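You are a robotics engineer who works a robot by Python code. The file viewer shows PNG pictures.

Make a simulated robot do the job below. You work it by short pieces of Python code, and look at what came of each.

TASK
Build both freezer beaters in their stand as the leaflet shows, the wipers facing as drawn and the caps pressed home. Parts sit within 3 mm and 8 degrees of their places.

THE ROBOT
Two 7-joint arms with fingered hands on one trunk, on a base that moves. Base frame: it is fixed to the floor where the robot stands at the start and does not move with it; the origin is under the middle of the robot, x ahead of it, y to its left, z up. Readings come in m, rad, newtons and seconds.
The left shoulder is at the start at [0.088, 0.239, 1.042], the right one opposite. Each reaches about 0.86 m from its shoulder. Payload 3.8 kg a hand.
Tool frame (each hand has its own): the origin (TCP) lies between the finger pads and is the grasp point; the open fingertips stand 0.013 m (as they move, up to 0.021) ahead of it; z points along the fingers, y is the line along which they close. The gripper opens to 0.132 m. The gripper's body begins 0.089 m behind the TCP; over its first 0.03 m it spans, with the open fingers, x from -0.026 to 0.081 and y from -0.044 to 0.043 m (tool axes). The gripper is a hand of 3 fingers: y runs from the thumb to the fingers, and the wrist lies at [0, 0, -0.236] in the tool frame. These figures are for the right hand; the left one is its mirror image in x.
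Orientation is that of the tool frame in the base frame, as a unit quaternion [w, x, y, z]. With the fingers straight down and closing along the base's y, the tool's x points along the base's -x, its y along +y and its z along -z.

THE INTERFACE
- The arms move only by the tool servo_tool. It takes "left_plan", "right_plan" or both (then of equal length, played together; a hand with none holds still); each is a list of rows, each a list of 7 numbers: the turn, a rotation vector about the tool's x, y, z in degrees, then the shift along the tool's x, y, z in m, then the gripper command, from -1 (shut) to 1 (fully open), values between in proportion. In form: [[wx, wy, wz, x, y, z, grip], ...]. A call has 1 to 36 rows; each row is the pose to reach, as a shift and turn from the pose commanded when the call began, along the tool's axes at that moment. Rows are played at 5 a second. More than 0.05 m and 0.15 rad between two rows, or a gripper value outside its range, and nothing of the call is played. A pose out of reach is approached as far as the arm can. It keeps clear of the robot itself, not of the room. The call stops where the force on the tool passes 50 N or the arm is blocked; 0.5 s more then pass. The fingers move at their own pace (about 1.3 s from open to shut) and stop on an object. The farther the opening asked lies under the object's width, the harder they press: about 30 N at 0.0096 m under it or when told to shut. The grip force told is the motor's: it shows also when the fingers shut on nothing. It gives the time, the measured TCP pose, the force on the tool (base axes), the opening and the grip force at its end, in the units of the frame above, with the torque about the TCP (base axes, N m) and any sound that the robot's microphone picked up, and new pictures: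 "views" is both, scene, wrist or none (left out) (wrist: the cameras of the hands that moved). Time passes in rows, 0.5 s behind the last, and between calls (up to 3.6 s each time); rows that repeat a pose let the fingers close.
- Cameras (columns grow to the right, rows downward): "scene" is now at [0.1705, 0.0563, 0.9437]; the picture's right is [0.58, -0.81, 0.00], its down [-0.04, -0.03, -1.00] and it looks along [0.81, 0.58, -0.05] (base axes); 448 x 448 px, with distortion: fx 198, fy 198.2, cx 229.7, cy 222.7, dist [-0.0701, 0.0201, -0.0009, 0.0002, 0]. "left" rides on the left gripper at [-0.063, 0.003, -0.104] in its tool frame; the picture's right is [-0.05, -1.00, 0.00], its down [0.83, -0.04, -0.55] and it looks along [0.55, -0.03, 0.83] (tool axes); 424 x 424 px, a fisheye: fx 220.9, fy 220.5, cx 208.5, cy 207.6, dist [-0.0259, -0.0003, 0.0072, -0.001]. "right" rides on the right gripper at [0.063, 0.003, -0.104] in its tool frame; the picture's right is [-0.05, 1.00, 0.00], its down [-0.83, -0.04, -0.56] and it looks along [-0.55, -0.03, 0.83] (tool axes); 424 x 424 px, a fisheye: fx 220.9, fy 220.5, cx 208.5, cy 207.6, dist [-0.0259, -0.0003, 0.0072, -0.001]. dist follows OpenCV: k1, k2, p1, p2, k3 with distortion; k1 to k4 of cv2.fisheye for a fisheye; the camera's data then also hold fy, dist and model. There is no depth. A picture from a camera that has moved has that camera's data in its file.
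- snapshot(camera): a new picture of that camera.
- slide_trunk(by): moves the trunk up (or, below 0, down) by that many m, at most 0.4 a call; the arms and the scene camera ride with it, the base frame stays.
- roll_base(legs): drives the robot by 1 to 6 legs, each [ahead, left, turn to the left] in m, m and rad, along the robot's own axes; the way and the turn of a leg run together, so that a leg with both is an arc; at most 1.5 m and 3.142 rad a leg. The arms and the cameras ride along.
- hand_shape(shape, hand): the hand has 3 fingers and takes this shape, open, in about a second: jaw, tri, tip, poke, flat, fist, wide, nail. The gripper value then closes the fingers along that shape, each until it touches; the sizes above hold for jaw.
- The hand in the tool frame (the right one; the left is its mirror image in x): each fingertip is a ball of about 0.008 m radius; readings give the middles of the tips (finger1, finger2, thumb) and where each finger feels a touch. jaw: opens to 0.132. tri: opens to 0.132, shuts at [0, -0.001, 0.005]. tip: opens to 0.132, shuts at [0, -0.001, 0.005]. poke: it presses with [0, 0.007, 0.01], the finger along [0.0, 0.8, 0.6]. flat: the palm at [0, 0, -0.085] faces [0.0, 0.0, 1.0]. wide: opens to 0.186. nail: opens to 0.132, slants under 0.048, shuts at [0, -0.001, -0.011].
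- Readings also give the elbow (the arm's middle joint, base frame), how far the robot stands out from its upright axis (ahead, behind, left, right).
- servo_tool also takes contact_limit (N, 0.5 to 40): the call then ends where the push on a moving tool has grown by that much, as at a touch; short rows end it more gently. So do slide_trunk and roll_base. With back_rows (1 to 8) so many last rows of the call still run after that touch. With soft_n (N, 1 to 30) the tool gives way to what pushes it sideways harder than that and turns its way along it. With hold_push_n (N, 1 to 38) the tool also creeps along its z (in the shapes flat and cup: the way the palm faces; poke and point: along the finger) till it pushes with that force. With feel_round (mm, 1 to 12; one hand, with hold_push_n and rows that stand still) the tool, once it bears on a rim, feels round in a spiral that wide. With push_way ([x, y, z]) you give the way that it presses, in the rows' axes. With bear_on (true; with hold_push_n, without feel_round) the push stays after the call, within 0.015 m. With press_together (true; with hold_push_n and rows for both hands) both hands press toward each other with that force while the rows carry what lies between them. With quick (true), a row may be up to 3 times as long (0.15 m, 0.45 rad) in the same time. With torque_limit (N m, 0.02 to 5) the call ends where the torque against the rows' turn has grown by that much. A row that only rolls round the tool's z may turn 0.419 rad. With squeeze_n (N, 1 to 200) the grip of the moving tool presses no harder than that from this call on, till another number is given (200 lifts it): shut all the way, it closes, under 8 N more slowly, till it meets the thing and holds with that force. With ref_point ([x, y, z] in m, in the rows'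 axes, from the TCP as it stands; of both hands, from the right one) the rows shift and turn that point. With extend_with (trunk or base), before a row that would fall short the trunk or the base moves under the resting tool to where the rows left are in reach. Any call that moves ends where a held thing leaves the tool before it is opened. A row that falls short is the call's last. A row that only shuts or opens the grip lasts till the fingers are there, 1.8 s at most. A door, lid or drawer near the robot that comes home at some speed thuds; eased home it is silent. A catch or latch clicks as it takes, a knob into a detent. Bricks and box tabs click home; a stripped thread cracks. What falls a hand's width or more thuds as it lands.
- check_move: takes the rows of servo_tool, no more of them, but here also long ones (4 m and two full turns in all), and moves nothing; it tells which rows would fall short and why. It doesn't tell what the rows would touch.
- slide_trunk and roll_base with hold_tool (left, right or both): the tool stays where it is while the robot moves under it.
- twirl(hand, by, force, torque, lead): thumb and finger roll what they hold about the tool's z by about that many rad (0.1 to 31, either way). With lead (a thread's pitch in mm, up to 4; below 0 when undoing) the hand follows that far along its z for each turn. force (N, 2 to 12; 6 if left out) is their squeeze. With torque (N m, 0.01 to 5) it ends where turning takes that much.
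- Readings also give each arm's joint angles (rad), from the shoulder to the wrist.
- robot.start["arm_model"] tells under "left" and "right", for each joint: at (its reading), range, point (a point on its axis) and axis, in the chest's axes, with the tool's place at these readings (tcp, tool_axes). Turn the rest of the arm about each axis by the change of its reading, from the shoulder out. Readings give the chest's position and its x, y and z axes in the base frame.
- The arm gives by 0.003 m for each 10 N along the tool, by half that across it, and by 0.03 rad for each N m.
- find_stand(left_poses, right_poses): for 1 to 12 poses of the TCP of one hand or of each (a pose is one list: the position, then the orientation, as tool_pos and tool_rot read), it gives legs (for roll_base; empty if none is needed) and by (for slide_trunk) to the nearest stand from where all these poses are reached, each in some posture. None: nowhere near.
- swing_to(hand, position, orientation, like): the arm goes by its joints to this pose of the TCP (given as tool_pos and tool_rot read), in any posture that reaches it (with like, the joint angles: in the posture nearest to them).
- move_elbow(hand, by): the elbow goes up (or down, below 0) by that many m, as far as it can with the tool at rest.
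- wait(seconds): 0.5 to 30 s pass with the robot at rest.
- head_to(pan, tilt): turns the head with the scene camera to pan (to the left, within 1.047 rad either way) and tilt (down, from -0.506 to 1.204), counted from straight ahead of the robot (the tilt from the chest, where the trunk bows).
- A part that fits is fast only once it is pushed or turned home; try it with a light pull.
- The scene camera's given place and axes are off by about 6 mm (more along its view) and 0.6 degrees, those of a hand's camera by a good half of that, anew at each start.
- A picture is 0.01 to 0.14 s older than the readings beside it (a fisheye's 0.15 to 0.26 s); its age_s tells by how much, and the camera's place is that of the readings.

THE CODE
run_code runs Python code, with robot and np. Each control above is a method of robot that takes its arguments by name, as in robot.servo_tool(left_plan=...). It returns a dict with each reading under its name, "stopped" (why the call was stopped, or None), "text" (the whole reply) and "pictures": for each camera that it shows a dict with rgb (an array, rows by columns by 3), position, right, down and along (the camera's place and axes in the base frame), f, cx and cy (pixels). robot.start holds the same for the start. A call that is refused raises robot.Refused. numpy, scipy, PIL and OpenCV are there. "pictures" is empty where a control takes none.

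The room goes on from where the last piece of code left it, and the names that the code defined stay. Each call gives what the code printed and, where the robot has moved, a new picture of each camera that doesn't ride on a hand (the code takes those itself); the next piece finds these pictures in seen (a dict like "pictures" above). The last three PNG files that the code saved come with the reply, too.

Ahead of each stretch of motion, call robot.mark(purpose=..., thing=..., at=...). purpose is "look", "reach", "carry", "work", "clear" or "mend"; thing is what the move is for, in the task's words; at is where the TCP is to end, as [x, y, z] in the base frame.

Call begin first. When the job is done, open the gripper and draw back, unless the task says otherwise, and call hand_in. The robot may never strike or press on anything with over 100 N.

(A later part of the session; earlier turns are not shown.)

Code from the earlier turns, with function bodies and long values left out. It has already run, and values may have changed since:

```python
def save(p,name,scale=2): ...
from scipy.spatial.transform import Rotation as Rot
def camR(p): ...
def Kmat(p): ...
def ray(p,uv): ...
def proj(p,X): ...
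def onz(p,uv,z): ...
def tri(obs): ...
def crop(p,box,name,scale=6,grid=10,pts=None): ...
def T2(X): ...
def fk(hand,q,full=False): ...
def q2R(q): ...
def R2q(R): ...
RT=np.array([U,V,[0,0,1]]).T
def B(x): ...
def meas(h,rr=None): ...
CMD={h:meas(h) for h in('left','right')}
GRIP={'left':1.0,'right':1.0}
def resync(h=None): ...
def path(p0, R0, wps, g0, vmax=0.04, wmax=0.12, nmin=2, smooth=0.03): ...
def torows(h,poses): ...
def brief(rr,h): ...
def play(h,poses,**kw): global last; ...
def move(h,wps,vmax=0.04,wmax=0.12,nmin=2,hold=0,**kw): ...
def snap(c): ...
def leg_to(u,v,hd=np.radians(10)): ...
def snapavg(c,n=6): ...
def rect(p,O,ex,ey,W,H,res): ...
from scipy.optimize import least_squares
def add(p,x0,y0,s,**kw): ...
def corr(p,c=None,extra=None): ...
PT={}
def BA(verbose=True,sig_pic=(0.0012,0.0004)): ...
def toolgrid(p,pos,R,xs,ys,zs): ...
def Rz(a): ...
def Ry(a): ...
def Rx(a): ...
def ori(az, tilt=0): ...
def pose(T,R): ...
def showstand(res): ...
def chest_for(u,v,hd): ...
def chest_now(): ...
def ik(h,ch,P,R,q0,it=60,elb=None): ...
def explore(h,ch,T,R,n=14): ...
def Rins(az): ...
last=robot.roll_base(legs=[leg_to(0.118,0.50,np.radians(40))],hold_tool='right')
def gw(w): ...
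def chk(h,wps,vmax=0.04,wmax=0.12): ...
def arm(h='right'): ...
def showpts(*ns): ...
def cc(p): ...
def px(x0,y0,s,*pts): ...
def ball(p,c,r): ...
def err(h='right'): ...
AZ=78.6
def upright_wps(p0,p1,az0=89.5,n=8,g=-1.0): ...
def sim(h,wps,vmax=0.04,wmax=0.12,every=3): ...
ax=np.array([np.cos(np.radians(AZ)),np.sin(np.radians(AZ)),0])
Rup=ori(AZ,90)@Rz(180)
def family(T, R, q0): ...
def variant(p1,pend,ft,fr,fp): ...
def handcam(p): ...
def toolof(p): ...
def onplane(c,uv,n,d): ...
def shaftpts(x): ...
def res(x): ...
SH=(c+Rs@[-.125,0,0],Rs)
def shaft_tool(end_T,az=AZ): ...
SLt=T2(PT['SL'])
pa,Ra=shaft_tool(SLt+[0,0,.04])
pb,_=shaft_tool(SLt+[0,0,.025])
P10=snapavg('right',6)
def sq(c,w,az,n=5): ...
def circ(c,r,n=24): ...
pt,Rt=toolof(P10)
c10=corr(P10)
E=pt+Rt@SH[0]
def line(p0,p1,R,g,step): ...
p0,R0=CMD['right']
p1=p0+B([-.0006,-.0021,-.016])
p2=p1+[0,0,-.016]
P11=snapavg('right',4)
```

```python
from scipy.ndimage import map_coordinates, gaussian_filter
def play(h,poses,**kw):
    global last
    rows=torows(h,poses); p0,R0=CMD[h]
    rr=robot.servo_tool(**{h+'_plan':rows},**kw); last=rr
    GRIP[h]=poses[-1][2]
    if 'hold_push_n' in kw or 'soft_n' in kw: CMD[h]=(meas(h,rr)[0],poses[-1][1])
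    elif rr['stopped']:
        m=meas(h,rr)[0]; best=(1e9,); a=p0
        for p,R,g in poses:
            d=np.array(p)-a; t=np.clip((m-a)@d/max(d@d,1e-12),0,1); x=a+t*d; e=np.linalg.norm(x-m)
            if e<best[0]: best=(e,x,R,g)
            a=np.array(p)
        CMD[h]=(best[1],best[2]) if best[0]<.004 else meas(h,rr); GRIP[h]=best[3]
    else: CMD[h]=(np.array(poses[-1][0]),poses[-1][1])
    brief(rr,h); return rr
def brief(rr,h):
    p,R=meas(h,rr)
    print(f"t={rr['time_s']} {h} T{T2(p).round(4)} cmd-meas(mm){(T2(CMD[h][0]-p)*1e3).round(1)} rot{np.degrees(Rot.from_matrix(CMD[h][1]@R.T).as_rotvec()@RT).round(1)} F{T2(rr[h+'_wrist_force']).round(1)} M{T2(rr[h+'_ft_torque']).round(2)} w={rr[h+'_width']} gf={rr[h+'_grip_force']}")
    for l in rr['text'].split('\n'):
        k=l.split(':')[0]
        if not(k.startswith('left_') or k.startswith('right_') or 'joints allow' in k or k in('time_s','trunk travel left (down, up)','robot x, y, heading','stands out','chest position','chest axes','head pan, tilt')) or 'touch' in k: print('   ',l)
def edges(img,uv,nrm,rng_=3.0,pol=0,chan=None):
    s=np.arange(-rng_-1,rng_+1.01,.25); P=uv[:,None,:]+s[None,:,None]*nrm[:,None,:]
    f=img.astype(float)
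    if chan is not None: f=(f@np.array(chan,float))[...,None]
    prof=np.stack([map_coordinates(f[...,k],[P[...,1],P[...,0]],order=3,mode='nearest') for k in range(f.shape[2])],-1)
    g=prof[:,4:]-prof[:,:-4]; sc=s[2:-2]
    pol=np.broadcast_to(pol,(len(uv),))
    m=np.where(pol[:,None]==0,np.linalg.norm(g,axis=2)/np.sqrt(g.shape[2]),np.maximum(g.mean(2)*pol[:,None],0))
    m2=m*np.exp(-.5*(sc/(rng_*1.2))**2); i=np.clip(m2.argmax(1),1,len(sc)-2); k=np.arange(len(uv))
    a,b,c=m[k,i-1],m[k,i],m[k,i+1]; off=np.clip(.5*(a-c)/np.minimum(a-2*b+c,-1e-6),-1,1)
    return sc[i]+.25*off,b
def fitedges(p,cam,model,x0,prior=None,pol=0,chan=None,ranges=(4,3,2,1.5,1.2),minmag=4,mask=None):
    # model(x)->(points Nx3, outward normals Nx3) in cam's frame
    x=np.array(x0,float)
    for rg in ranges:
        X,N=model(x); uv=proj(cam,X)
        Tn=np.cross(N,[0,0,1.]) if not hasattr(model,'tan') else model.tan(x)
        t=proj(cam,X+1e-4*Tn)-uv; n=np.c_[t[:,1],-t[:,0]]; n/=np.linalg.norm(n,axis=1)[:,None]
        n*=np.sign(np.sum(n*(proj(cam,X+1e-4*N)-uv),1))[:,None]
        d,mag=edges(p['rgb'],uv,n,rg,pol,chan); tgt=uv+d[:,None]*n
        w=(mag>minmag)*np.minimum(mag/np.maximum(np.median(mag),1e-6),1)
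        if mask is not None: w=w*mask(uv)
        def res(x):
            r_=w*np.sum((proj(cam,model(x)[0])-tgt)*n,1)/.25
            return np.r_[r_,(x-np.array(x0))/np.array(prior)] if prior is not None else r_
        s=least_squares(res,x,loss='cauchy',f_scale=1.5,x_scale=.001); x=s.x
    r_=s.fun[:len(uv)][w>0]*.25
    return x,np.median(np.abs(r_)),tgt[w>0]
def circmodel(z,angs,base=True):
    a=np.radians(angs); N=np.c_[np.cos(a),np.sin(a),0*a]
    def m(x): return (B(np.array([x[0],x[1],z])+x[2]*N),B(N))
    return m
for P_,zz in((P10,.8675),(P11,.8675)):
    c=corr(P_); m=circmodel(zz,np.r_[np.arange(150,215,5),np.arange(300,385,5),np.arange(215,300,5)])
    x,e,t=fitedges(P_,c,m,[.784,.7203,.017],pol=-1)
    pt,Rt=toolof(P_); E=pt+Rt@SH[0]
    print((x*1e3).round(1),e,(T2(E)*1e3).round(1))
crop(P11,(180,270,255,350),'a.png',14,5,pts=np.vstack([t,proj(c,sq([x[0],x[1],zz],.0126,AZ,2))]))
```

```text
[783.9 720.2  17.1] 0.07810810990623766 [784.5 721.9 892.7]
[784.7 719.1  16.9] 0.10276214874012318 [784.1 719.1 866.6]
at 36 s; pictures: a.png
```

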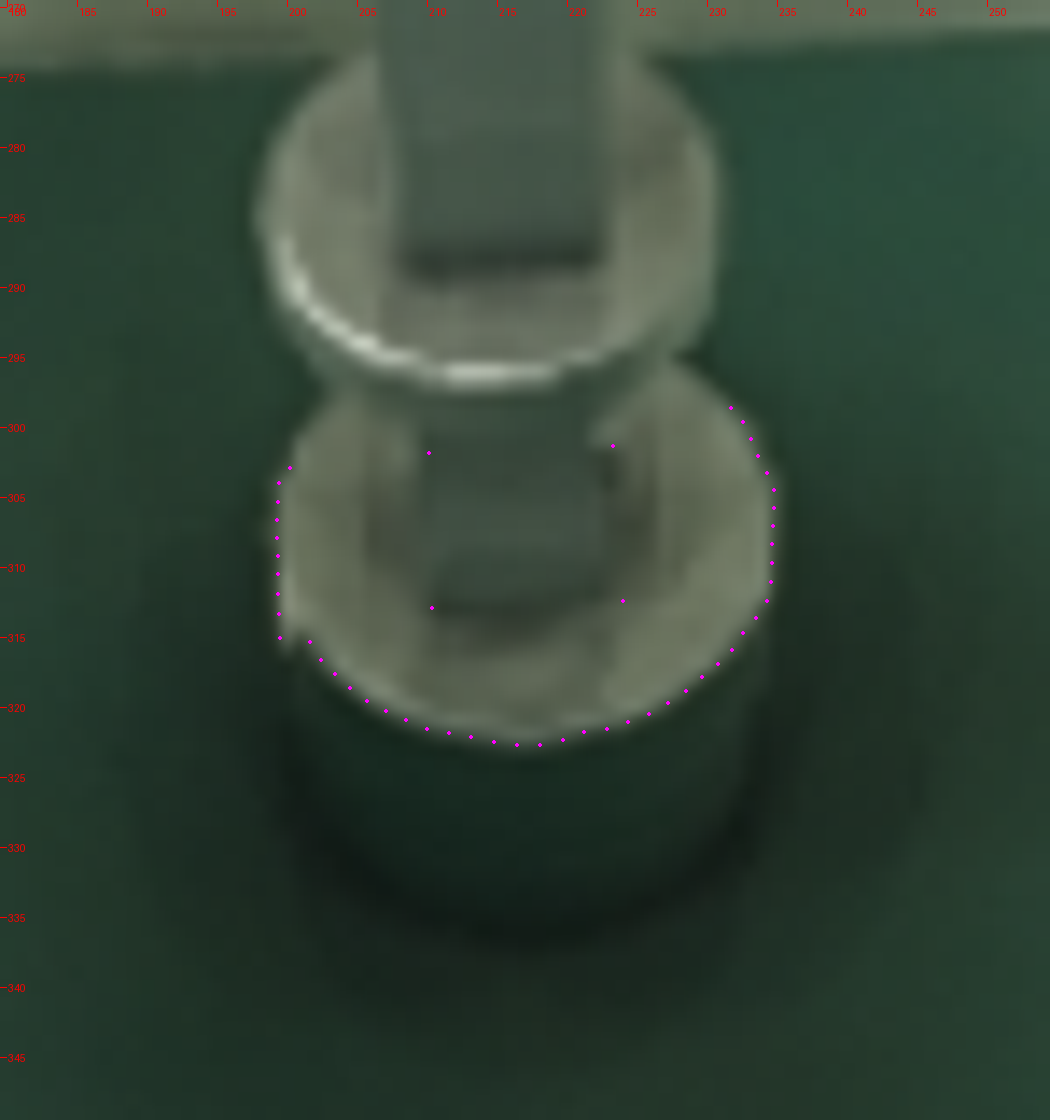

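```python
p0=CMD['right'][0]; R0=Ra; CMD['right']=(p0,R0)
p1=p0+B([.0005,.0002,.002]); p2=p0+B([.0010,.0005,.002]); p3=p2+[0,0,-.014]
play('right',[(p1,R0,-1.),(p2,R0,-1.),(p2,R0,-1.)]+line(p2,p3,R0,-1.,.002),contact_limit=5)
P12=snapavg('right',4); crop(P12,(180,260,255,340),'a.png',14,5)
print(T2(toolof(P12)[0]))
```

```text
t=38.3 right T[0.783  0.717  0.9792] cmd-meas(mm)[ 0.4  1.2 -0.8] rot[ 0.2  0.3 -0.3] F[-0.2 -0.3 -3.5] M[ 0.01 -0.04 -0.03] w=0.0105 gf=29.9
    right_touch: [[0.0128, 0.0052, 0.0039], [-0.0127, 0.0048, 0.0043], [-0.0005, -0.0074, 0.0031]]
[0.78278363 0.71629453 0.97922019]
at 38 s; pictures: scene, a.png
```

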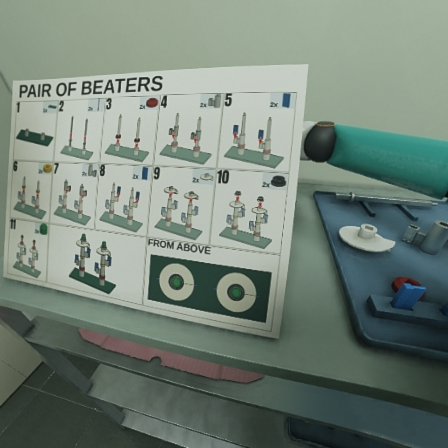

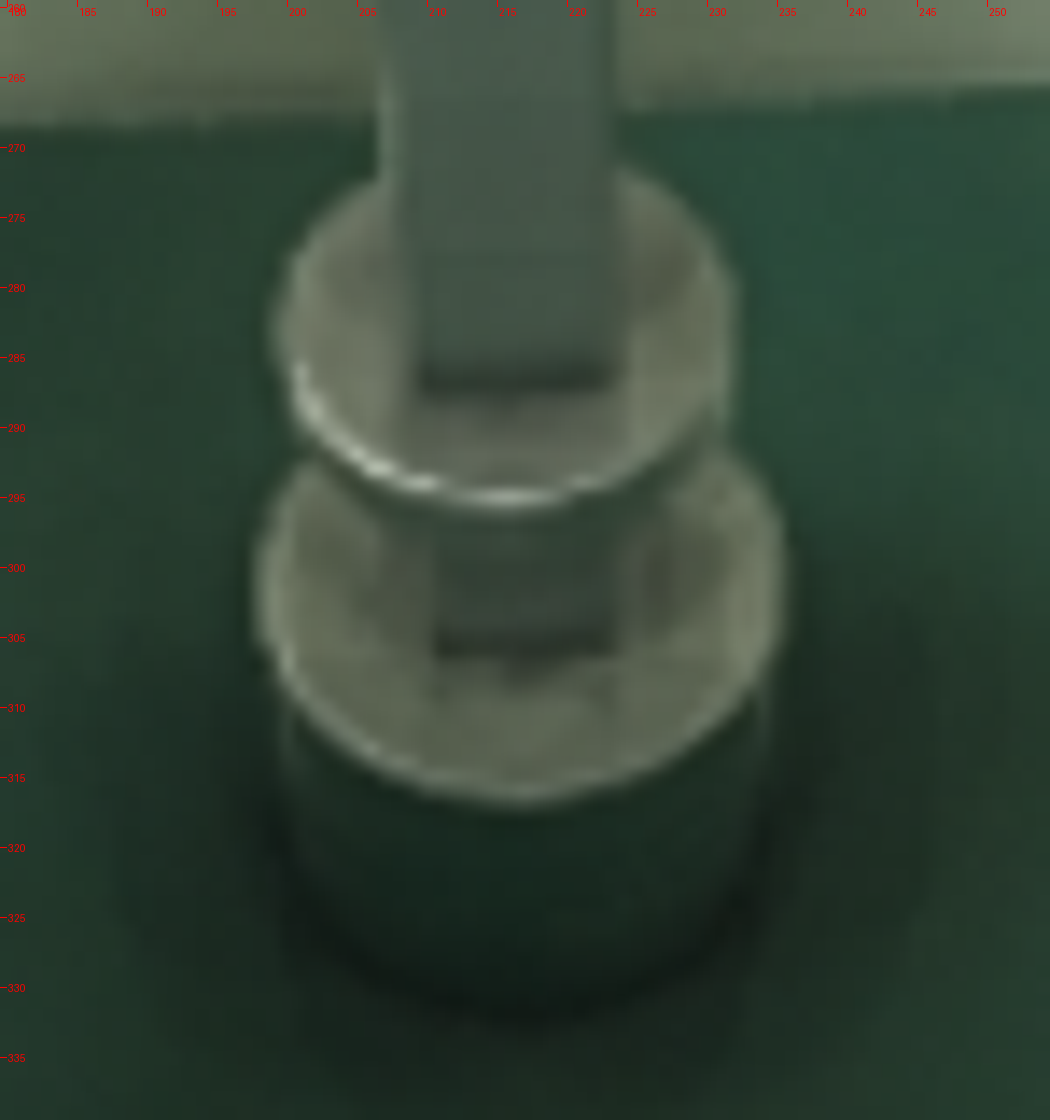

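```python
p0,R0=CMD['right']
play('right',line(p0,p0+[0,0,-.028],R0,-1.,.0035),contact_limit=7)
P13=snapavg('right',4); crop(P13,(180,250,255,330),'a.png',14,5)
print(T2(toolof(P13)[0])); arm()
```

```text
t=40.7 right T[0.7822 0.7172 0.9567] cmd-meas(mm)[1.2 1.1 0. ] rot[ 0.1  0.2 -0.2] F[1.1 0.1 1.4] M[ 0.01 -0.01 -0.03] w=0.0103 gf=29.8
    right_touch: [[0.0119, 0.0056, 0.0044], [-0.0127, 0.0053, 0.0037], [0.0006, -0.0075, 0.0028]]
    stopped in row 8 (right hand): the force on the tool changed by as much as was asked; the commanded pose now lies on the row's line, as far along as the tool got
[0.78211829 0.71847975 0.95627905]
q [0.791, 0.588, -0.398, 1.127, 2.267, -0.576, 0.037] elbow [0.514 0.29  0.976] chest [0.109 0.494 1.178]
at 41 s; pictures: scene, a.png
```

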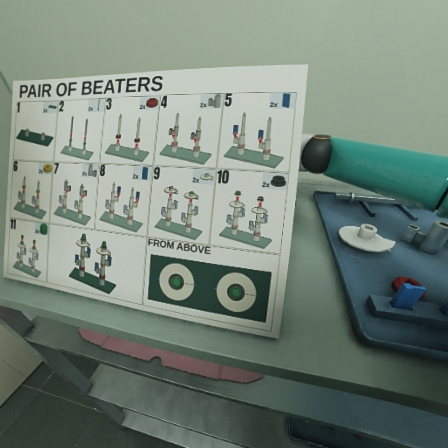

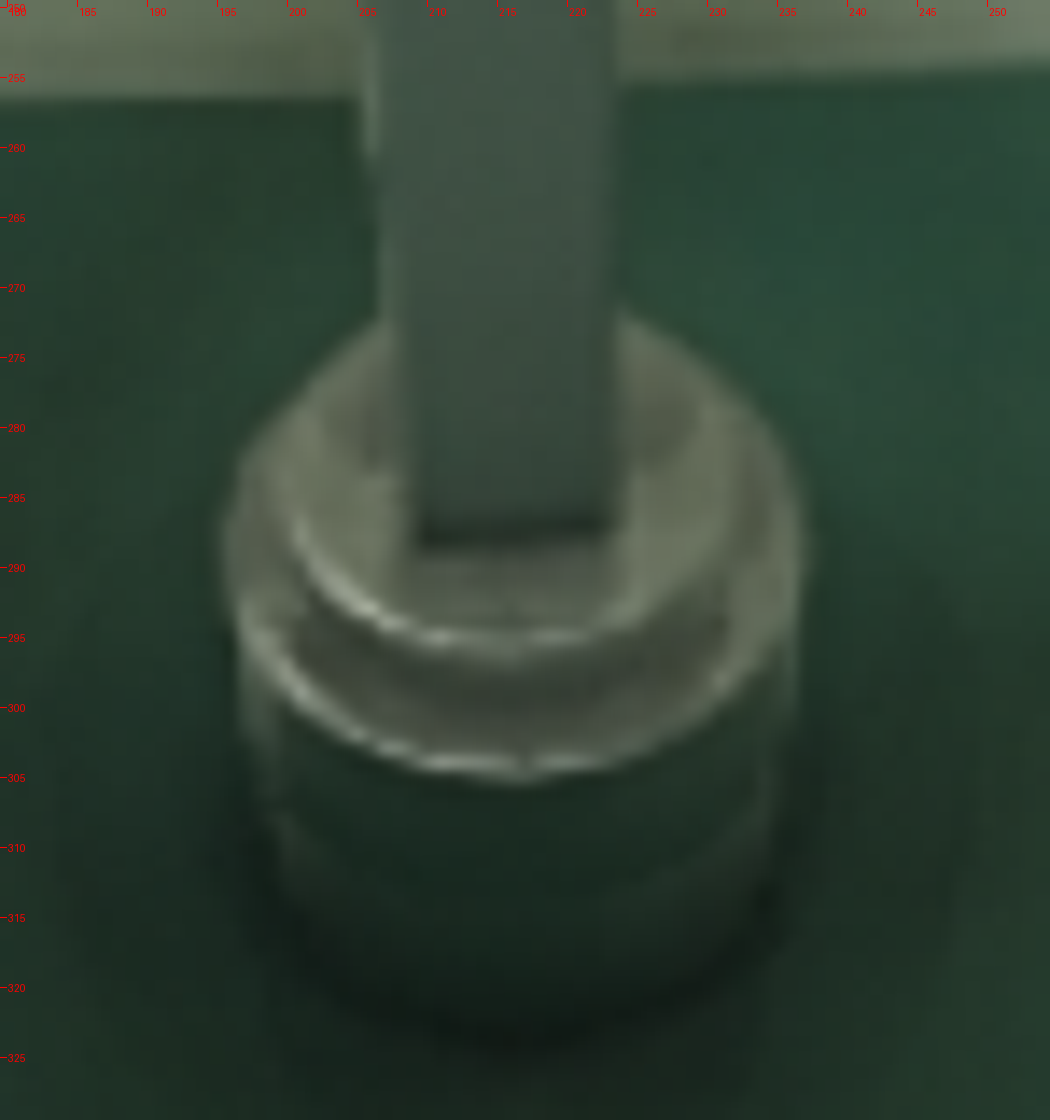

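```python
p0,R0=CMD['right']
robot.mark(purpose="clear",thing="first shaft",at=list(p0-B(ax)*.06))
play('right',[(p0,R0,gw(.036))])
def down_wps(p_from,p_to,g,n=10):
    w=[]; p0=np.array(p_to); p1=np.array(p_from)
    for s in np.linspace(1,0,n+1)[1:]:
        w.append((B(p0+(p1-p0)*np.array([s,s*s,1-(1-s)**2])),ori(89.5+(AZ-89.5)*s,90*s)@Rz(180*s),g))
    return w
w1=[(p0-B(ax)*.05+[0,0,.01],R0,gw(.036)),(B([.745,.50,1.045]),Rup,gw(.03))]
w=w1+down_wps([.745,.50,1.045],[.8225,.283,.905],gw(.026))
robot.mark(purpose="reach",thing="second shaft",at=list(B([.8225,.283,.845])))
if 'every row' in chk('right',w,0.04,0.135)['text']:
    move('right',w,0.04,0.135,hold=1); arm()
    P14=snapavg('right',4); crop(P14,(0,0,424,424),'a.png',3,20,pts=proj(corr(P14),[PT[n] for n in ['SR','SL','stFR','stBR','fEnd','fSh']]))
```

```text
t=42.4 right T[0.7822 0.7172 0.9567] cmd-meas(mm)[1.2 1.1 0. ] rot[ 0.2  0.3 -0.2] F[-0.1  0.2 -0.9] M[ 0.01  0.03 -0.03] w=0.0377 gf=0.0
check: 35 right hand would fall short: row 33 (row 33: the arm is stretched; short by 0.009 m and 5.725 rad; another posture of the arm reaches the last pose; with extend_with the robot looks for a place from which the rows are in reach)
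right fingertips at the last pose, as now bent (base frame): [[0.737, 0.404, 0.9], [0.733, 0.427, 0.9], [0.787, 0.424, 0.901]]
at 43 s; pictures: scene
```

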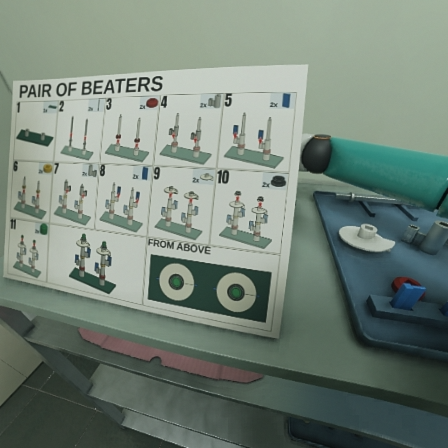

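```python
sim('right',w,0.04,0.135,every=3)
for nm,w in [('a',w1+down_wps([.745,.50,1.045],[.78,.283,.96],gw(.026))+[(B([.8225,.283,.905]),ori(89.5),gw(.026))]),
             ('b',w1+down_wps([.745,.50,1.045],[.80,.30,.99],gw(.026))+[(B([.8225,.283,.905]),ori(89.5),gw(.026))]),
             ('c',w1+down_wps([.745,.50,1.045],[.8225,.283,.905],gw(.026))[:-1]),
             ('d',w1+down_wps([.745,.50,1.045],[.75,.34,.96],gw(.026))+[(B([.8225,.283,.905]),ori(89.5),gw(.026))])]:
    print(nm,end=' '); chk('right',w,0.04,0.135)
```

```text
0 [0.78  0.703 0.96 ] [ 0.76  0.62 -0.39  1.18  2.27 -0.57  0.06] 0.0 elb [0.51 0.27 0.98] wr [0.73 0.47 0.96]
3 [0.762 0.602 0.998] [ 0.55  0.86 -0.29  1.48  2.34 -0.58  0.17] 0.0 elb [0.49 0.17 0.99] wr [0.71 0.37 1.  ]
6 [0.745 0.498 1.045] [ 0.32  1.06 -0.06  1.64  2.47 -0.69  0.2 ] 0.0 elb [0.45 0.1  1.02] wr [0.7  0.27 1.05]
9 [0.754 0.453 1.043] [ 0.29  1.17  0.01  1.59  2.36 -0.85 -0.  ] 0.0 elb [0.46 0.08 1.06] wr [0.71 0.22 1.09]
12 [0.763 0.413 1.037] [ 0.31  1.25  0.04  1.51  2.27 -1.02 -0.26] 0.0 elb [0.46 0.07 1.08] wr [0.73 0.19 1.12]
15 [0.771 0.378 1.029] [ 0.37  1.31  0.03  1.42  2.16 -1.18 -0.57] 0.0 elb [0.47 0.07 1.1 ] wr [0.75 0.18 1.15]
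18 [0.78  0.349 1.016] [ 0.46  1.34 -0.02  1.34  2.04 -1.32 -0.89] 0.0 elb [0.48 0.08 1.12] wr [0.76 0.17 1.17]
21 [0.788 0.326 1.001] [ 0.57  1.35 -0.11  1.26  1.91 -1.44 -1.24] 0.0 elb [0.5  0.09 1.13] wr [0.78 0.18 1.18]
24 [0.797 0.307 0.982] [ 0.68  1.34 -0.21  1.21  1.77 -1.53 -1.59] 0.0 elb [0.51 0.1  1.13] wr [0.79 0.19 1.19]
27 [0.805 0.294 0.96 ] [ 0.78  1.31 -0.33  1.16  1.62 -1.59 -1.94] 0.0 elb [0.52 0.12 1.14] wr [0.8  0.21 1.18]
30 [0.814 0.286 0.935] [ 0.88  1.27 -0.45  1.12  1.47 -1.63 -2.28] 0.0 elb [0.53 0.14 1.13] wr [0.81 0.24 1.17]
33 [0.821 0.283 0.909] [ 0.96  1.21 -0.57  1.07  1.34 -1.64 -2.59] 0.0 elb [0.55 0.16 1.13] wr [0.82 0.28 1.15]
a check: 37 right hand would fall short: row 33 (row 33: joint 6 at its end (1 is at the shoulder); short by 0.006 m and 5.323 rad; another posture of the arm reaches the last pose; with extend_with the robot looks for a place from which the rows are in reach)
right fingertips at the last pose, as now bent (base frame): [[0.737, 0.404, 0.9], [0.733, 0.427, 0.9], [0.787, 0.424, 0.901]]
b check: 37 right hand would fall short: row 33 (row 33: joint 6 at its end (1 is at the shoulder); short by 0.005 m and 5.533 rad; another posture of the arm reaches the last pose; with extend_with the robot looks for a place from which the rows are in reach)
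right fingertips at the last pose, as now bent (base frame): [[0.737, 0.404, 0.9], [0.733, 0.427, 0.9], [0.787, 0.424, 0.901]]
c check: 32 every row is in reach
right fingertips at the last pose, as now bent (base frame): [[0.724, 0.414, 0.926], [0.728, 0.437, 0.93], [0.779, 0.417, 0.927]]
d check: 37 right hand would fall short: row 33, 34, 35, 36 (row 33: joint 5, 6 at its end (1 is at the shoulder); short by 0.006 m and 4.852 rad; another posture of the arm reaches the last pose; with extend_with the robot looks for a place from which the rows are in reach)
right fingertips at the last pose, as now bent (base frame): [[0.737, 0.404, 0.9], [0.733, 0.427, 0.9], [0.787, 0.424, 0.901]]
at 43 s; pictures: scene
```

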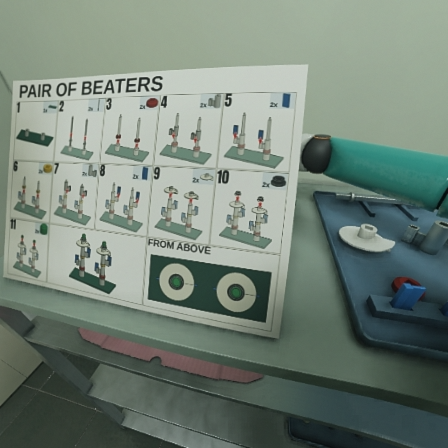

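```python
w=w1+down_wps([.745,.50,1.045],[.8225,.283,.92],gw(.026))
move('right',w[:-1],0.04,0.135); arm()
w2=[(B([.8225,.283,.915]),ori(89.5),gw(.026))]
if 'every row' in chk('right',w2+[(B([.8225,.283,.845]),ori(89.5),gw(.026))],0.02,0.1)['text']:
    move('right',w2,0.02,0.1,hold=1); arm()
P14=snapavg('right',4); crop(P14,(0,0,424,424),'a.png',3,20,pts=proj(corr(P14),[PT[n] for n in ['SR','SL','stFR','stBR','fEnd','fSh']]))
```

```text
t=49.6 right T[0.8134 0.2829 0.943 ] cmd-meas(mm)[1.4 2.3 0.8] rot[ 0.2 -0.  -0.2] F[-0.7  0.1  0.3] M[0.02 0.03 0.  ] w=0.0281 gf=0.2
q [0.892, 1.269, -0.431, 1.122, 1.438, -1.667, -2.325] elbow [0.536 0.141 1.136] chest [0.109 0.496 1.178]
check: 9 every row is in reach
right fingertips at the last pose, as now bent (base frame): [[0.742, 0.404, 0.84], [0.738, 0.428, 0.84], [0.782, 0.423, 0.841]]
t=51.4 right T[0.822  0.2808 0.9164] cmd-meas(mm)[ 0.5  2.2 -1.4] rot[ 0.1 -0.1  0.2] F[ 0.4 -1.2 -0.2] M[ 0.01  0.03 -0.01] w=0.0281 gf=0.1
q [0.962, 1.21, -0.553, 1.079, 1.306, -1.674, -2.632] elbow [0.544 0.164 1.127] chest [0.109 0.496 1.178]
at 51 s; pictures: scene, a.png
```

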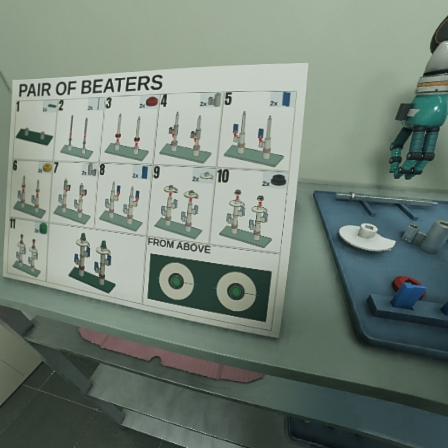

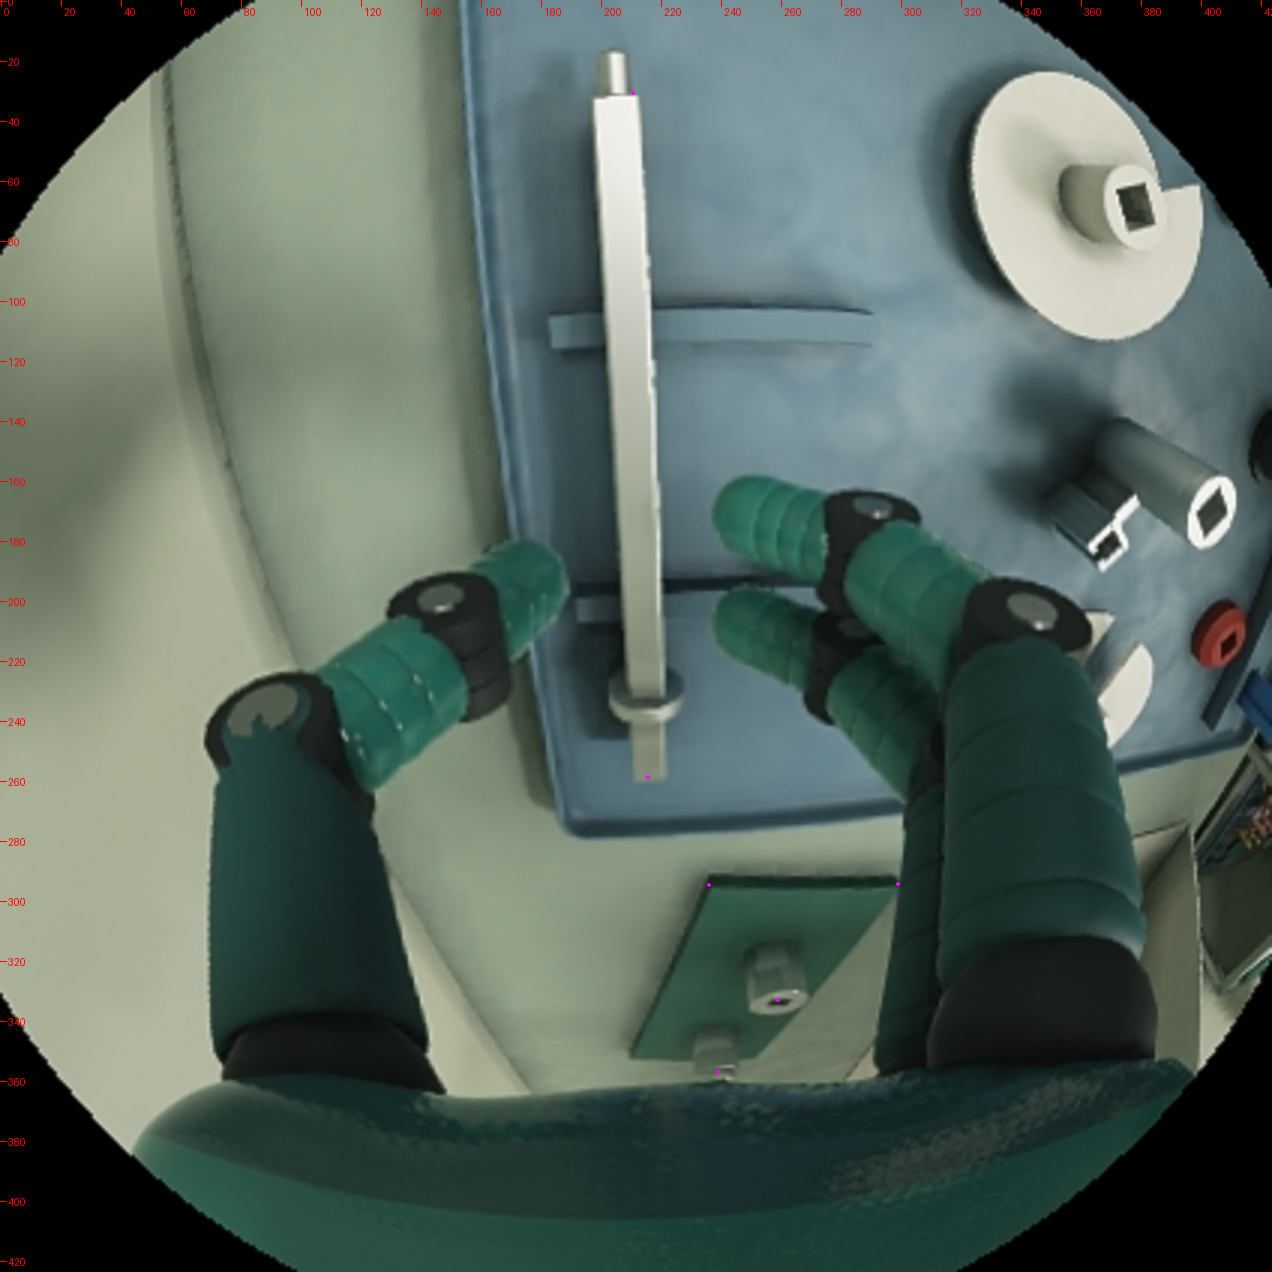

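```python
Rg=ori(89.5); G=B([.8225,.283,.845])
move('right',[(G+[0,0,.035],Rg,gw(.026)),(G,Rg,gw(.026))],vmax=0.025)
play('right',[(G,Rg,-1.0)])
P15=snapavg('right',3)
def variant2(p0,p1):
    w=[(CMD['right'][0]+[0,0,.06],CMD['right'][1],-1.0)]; p0=np.array(p0)
    for s in np.linspace(0,1,11)[1:]:
        w.append((B(p0+(np.array(p1)-p0)*np.array([s,s*s,1-(1-s)**2])),ori(89.5+(AZ-89.5)*s,90*s)@Rz(180*s),-1.0))
    return w
if 0.009<last['right_width']<0.013 and last['right_grip_force']>20:
    robot.mark(purpose="carry",thing="second shaft to the right socket",at=list(B([.755,.58,.956])))
    w=variant2([.8225,.283,.905],[.745,.50,1.045])
    if 'every row' in chk('right',w,0.04,0.135)['text']:
        move('right',w,0.04,0.135); arm()
        P16=snapavg('right',4); P17=snapavg('scene',4)
        crop(P16,(160,255,270,345),'a.png',12); crop(P16,(170,0,240,40),'b.png',12,5); crop(P17,(290,15,360,180),'c.png',7)
```

```text
t=52.9 right T[0.8224 0.2809 0.8456] cmd-meas(mm)[ 0.1  2.1 -0.6] rot[ 0.1 -0.1  0.2] F[0.9 0.  0.4] M[-0.01  0.01 -0.01] w=0.0281 gf=0.0
t=54.4 right T[0.8227 0.2812 0.8461] cmd-meas(mm)[-0.2  1.8 -1.1] rot[ 0.1 -0.1  0.2] F[ 0.1 -0.7  0.5] M[-0.01  0.01  0.05] w=0.0095 gf=29.7
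    right_touch: [[0.0122, 0.007, 0.0052], [-0.0116, 0.0065, 0.0039], [-0.0004, -0.0054, 0.0032]]
check: 30 every row is in reach
right fingertips at the last pose, as now bent (base frame): [[0.658, 0.625, 1.057], [0.658, 0.624, 1.033], [0.635, 0.623, 1.045]]
t=60.8 right T[0.7439 0.4982 1.0455] cmd-meas(mm)[ 1.1  1.8 -0.5] rot[ 0.3  0.2 -0.3] F[ 0.6  0.3 -3.2] M[0.   0.   0.06] w=0.0093 gf=30.3
    right_touch: [[0.0124, 0.0072, 0.0042], [-0.0113, 0.0074, 0.0044], [0.0004, -0.0051, 0.0023]]
q [0.312, 1.042, -0.045, 1.637, 2.449, -0.702, 0.222] elbow [0.452 0.098 1.021] chest [0.108 0.495 1.18 ]
at 61 s; pictures: scene, a.png, b.png, c.png
```

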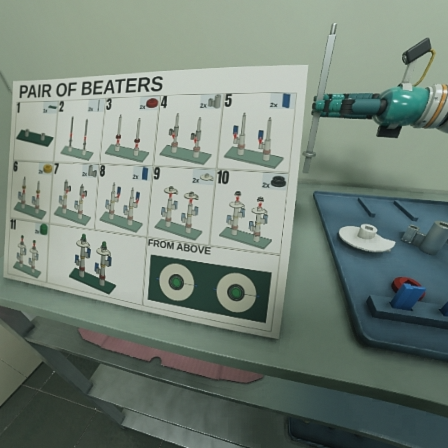

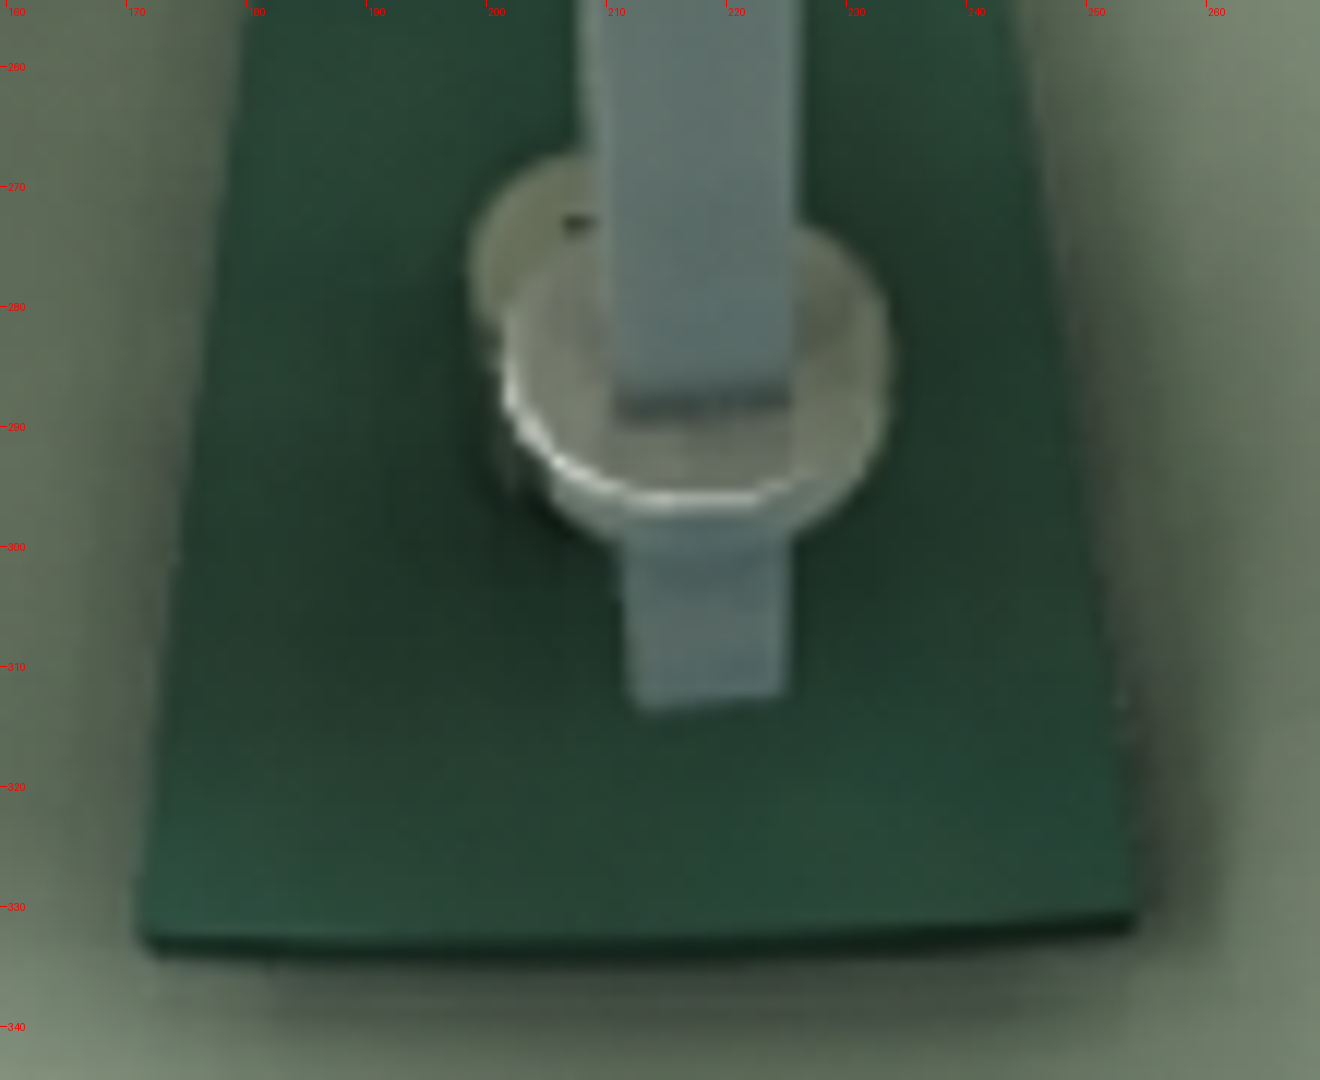

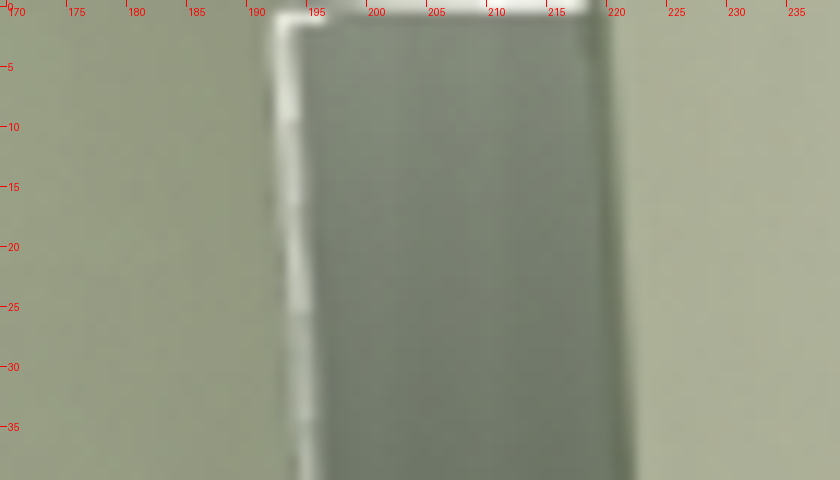

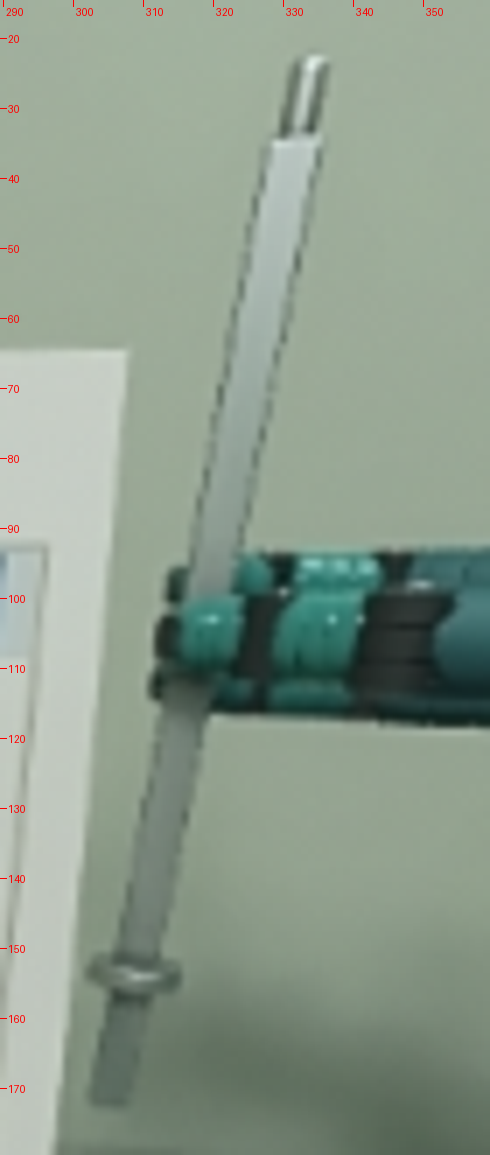

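```python
pt,Rt=toolof(P16); h8=handcam(P16); c9=corr(P17)
o8=np.r_[px(160,255,12,(631,709),(786,695)),px(170,0,12,(272,15),(612,9))]; o9=px(290,15,7,(314,54),(297,137),(107,1106))
def res(x):
    c,R=shaftpts(x); w=x[6]/2; L=x[7]
    A=c+np.array([[-.125,-w,-w],[-.125,w,-w],[L-.125,-w,-w],[L-.125,w,-w]])@R.T
    Bp=c+np.array([[L-.125+x[10],0,0],[L-.125,0,0],[-.125,0,0]])@R.T
    return np.r_[((proj(h8,A)-o8)/.25).ravel(),((proj(c9,pt+Bp@Rt.T)+x[8:10]-o9)/.3).ravel(),(x[2]-.004)/.001,x[5]/.05,(x[6]-.012)/.0003,(L-.2255)/.002,x[8:10]/1.0]
s=least_squares(res,[0,0,.004,0,0,0,.012,.2255,0,0,.017],x_scale=.001); print((s.x*1e3).round(1),np.degrees(s.x[3:6]).round(2),s.fun.round(1))
c,Rs=shaftpts(s.x); print('end in tool',c+Rs@[-.125,0,0],'axis world',T2(Rt@Rs[:,0]))
SH=(c+Rs@[-.125,0,0],Rs)
SRt=T2(PT['SR']); SRt[2]=.8675
pa,Ra=shaft_tool(SRt+[0,0,.04]); pb,_=shaft_tool(SRt+[0,0,.025]); pc,_=shaft_tool(SRt+[0,0,-.036])
w=[(pa-B(ax*0.02),Ra,-1.),(pb,Ra,-1.)]
if 'every row' in chk('right',w+[(pc,Ra,-1.)],0.02)['text']:
    move('right',w,0.025,hold=2); arm()
    P18=snapavg('right',6); crop(P18,(180,270,255,350),'a.png',14,5); crop(P18,(0,0,424,424),'b.png',2,20)
```

```text
[   -4.      1.2     4.3     5.1    23.7    55.3    12.    227.8  1288.4 -2221.     14.4] [0.29 1.36 3.17] [ 0.6 -0.1 -0.7  0.2 -0.3  0.1  0.2 -0.5 -0.1 -0.  -0.3  1.2  0.  -0.5  0.3  1.1 -0.2  1.1  1.3 -2.2]
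end in tool [-0.12898294  0.0004438   0.00726149] axis world [-0.00098541 -0.01996946  0.9998001 ]
check: 9 every row is in reach
right fingertips at the last pose, as now bent (base frame): [[0.653, 0.705, 0.972], [0.653, 0.704, 0.948], [0.63, 0.704, 0.96]]
t=62.3 right T[0.7532 0.5794 1.0228] cmd-meas(mm)[ 0.5  0.5 -1.2] rot[ 0.1 -0.  -0.2] F[ 1.1 -0.7 -2.5] M[-0.01  0.01  0.01] w=0.0093 gf=30.4
    right_touch: [[0.0115, 0.0073, 0.0043], [-0.0112, 0.0057, 0.004], [0.0, -0.0042, 0.0031]]
q [0.496, 0.951, -0.251, 1.595, 2.309, -0.552, 0.283] elbow [0.48  0.147 1.005] chest [0.108 0.495 1.18 ]
at 62 s; pictures: scene, a.png, b.png
```

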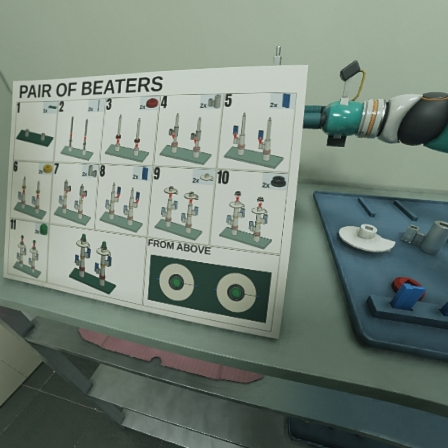

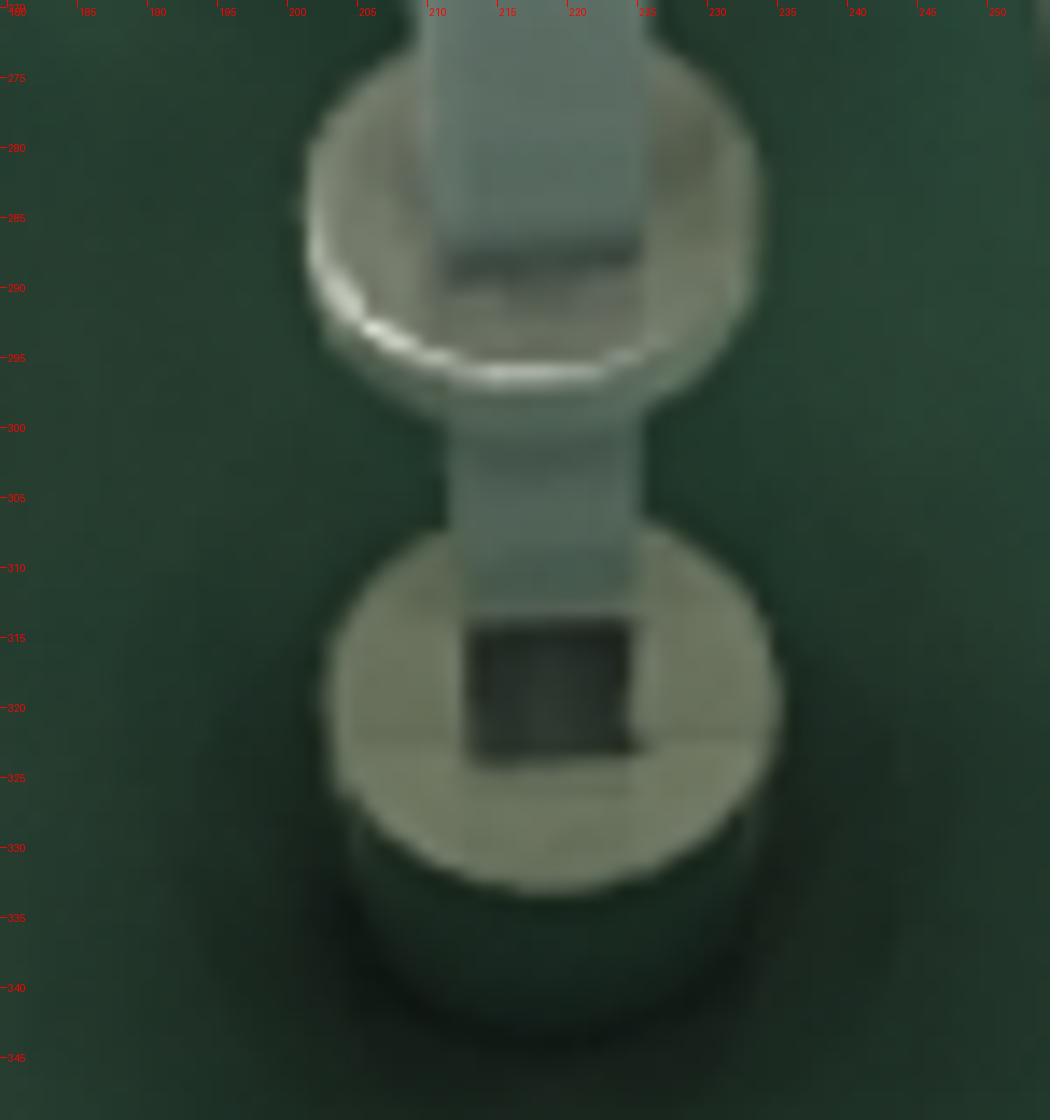

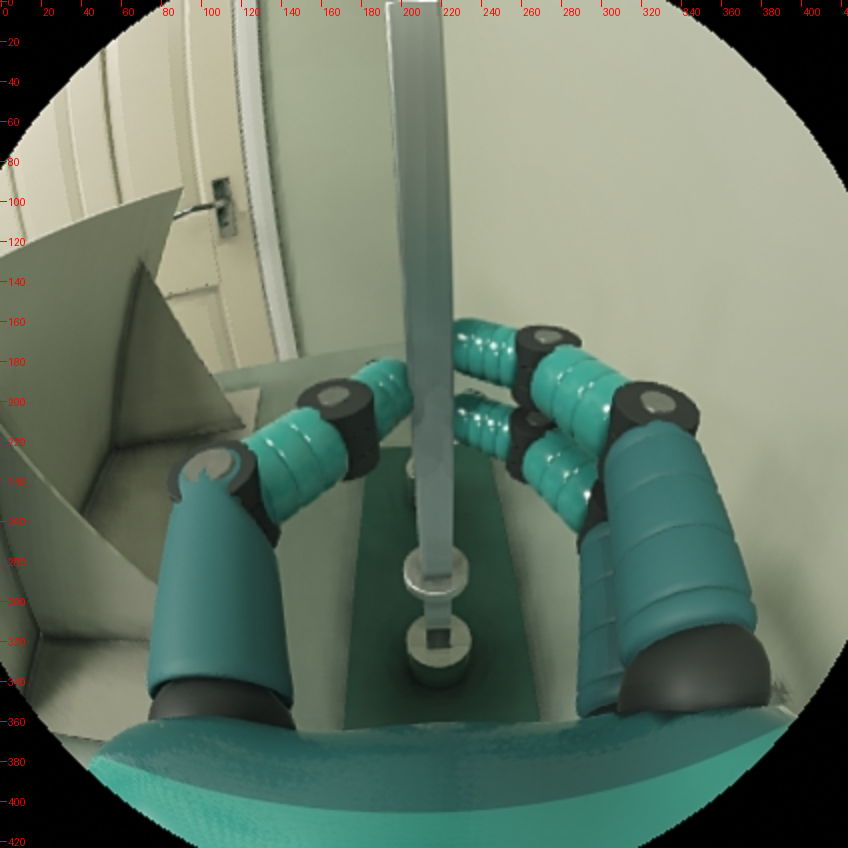

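```python
c=corr(P18); pt,Rt=toolof(P18)
m=circmodel(.8675,np.r_[np.arange(130,400,5)])
x,e,t=fitedges(P18,c,m,[SRt[0],SRt[1],.017],pol=-1); print((x*1e3).round(1),e)
hc=handcam(P18); d=ray(hc,px(180,270,14,(545,607))[0]); print(proj(hc,SH[0]+SH[1]@[0,0,-.006]),px(180,270,14,(545,607)))
offs=[]
for xe in(-.126,-.1275,-.129):
    Ee=hc['position']+d*(xe-hc['position'][0])/d[0]+[0,0,.006]; E=T2(pt+Rt@Ee); print(xe,Ee.round(4),E.round(4),((x[:2]-E[:2])*1e3).round(1)); offs.append(x[:2]-E[:2])
add(P18,0,0,1,SR=proj(c,B([x[0],x[1],.8675]))+.5)
```

```text
[756.2 582.1  17. ] 0.12339863097674328
[218.54158473 313.05844729] [[218.42857143 312.85714286]]
-0.126 [-0.126   0.0007  0.0058] [0.7555 0.5814 0.8955] [0.7 0.8]
-0.1275 [-0.1275  0.0007  0.0066] [0.7557 0.5821 0.894 ] [ 0.5 -0. ]
-0.129 [-0.129   0.0007  0.0074] [0.7558 0.5829 0.8925] [ 0.4 -0.8]
at 62 s; pictures: none, as the robot has not moved
```

```python
p0,R0=CMD['right']
p1=p0+B([.0006,.0002,-.021])
move('right',[(p1,R0,-1.)],0.008,hold=1)
P19=snapavg('right',4); c=corr(P19); pt,Rt=toolof(P19)
m=circmodel(.8675,np.r_[np.arange(160,385,5)])
x,e,t=fitedges(P19,c,m,[x[0],x[1],.017],pol=-1); print((x*1e3).round(1),e)
Ee=hc['position']+d*(-.1272-hc['position'][0])/d[0]+[0,0,.006]; E=T2(pt+Rt@Ee); off=x[:2]-E[:2]; print(E.round(4),(off*1e3).round(2))
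crop(P19,(180,265,255,345),'a.png',14,5,pts=t)
if np.abs(off).max()<.0015 and e<.2:
    p2=p1+B([off[0],off[1],-.001])
    play('right',[(p2,R0,-1.)]+line(p2,p2+[0,0,-.01],R0,-1.,.002)+line(p2+[0,0,-.01],p2+[0,0,-.045],R0,-1.,.004),contact_limit=6)
    P20=snapavg('right',4); crop(P20,(180,255,255,335),'b.png',14,5)
```

```text
t=63.6 right T[0.7533 0.5799 1.0013] cmd-meas(mm)[ 1.   0.2 -0.7] rot[ 0.1 -0.1 -0.2] F[-0.2 -0.3 -3.1] M[-0.02  0.01  0.  ] w=0.0093 gf=30.1
    right_touch: [[0.0122, 0.0067, 0.0045], [-0.0107, 0.0071, 0.0033], [0.0004, -0.0048, 0.0033]]
[755.5 581.6  17. ] 0.10147720821419677
[0.7557 0.5808 0.8734] [-0.19  0.77]
t=65.6 right T[0.7535 0.5784 0.993 ] cmd-meas(mm)[0.6 2.4 0. ] rot[-0.1  0.1 -0.1] F[ 0.6 -0.3  0.5] M[ 0.02 -0.02 -0.01] w=0.0093 gf=29.7
    right_touch: [[0.0122, 0.0072, 0.0039], [-0.011, 0.0072, 0.0039], [0.0, -0.0054, 0.0029]]
    stopped in row 7 (right hand): the force on the tool changed by as much as was asked; the commanded pose now lies on the row's line, as far along as the tool got
at 66 s; pictures: scene, a.png, b.png
```

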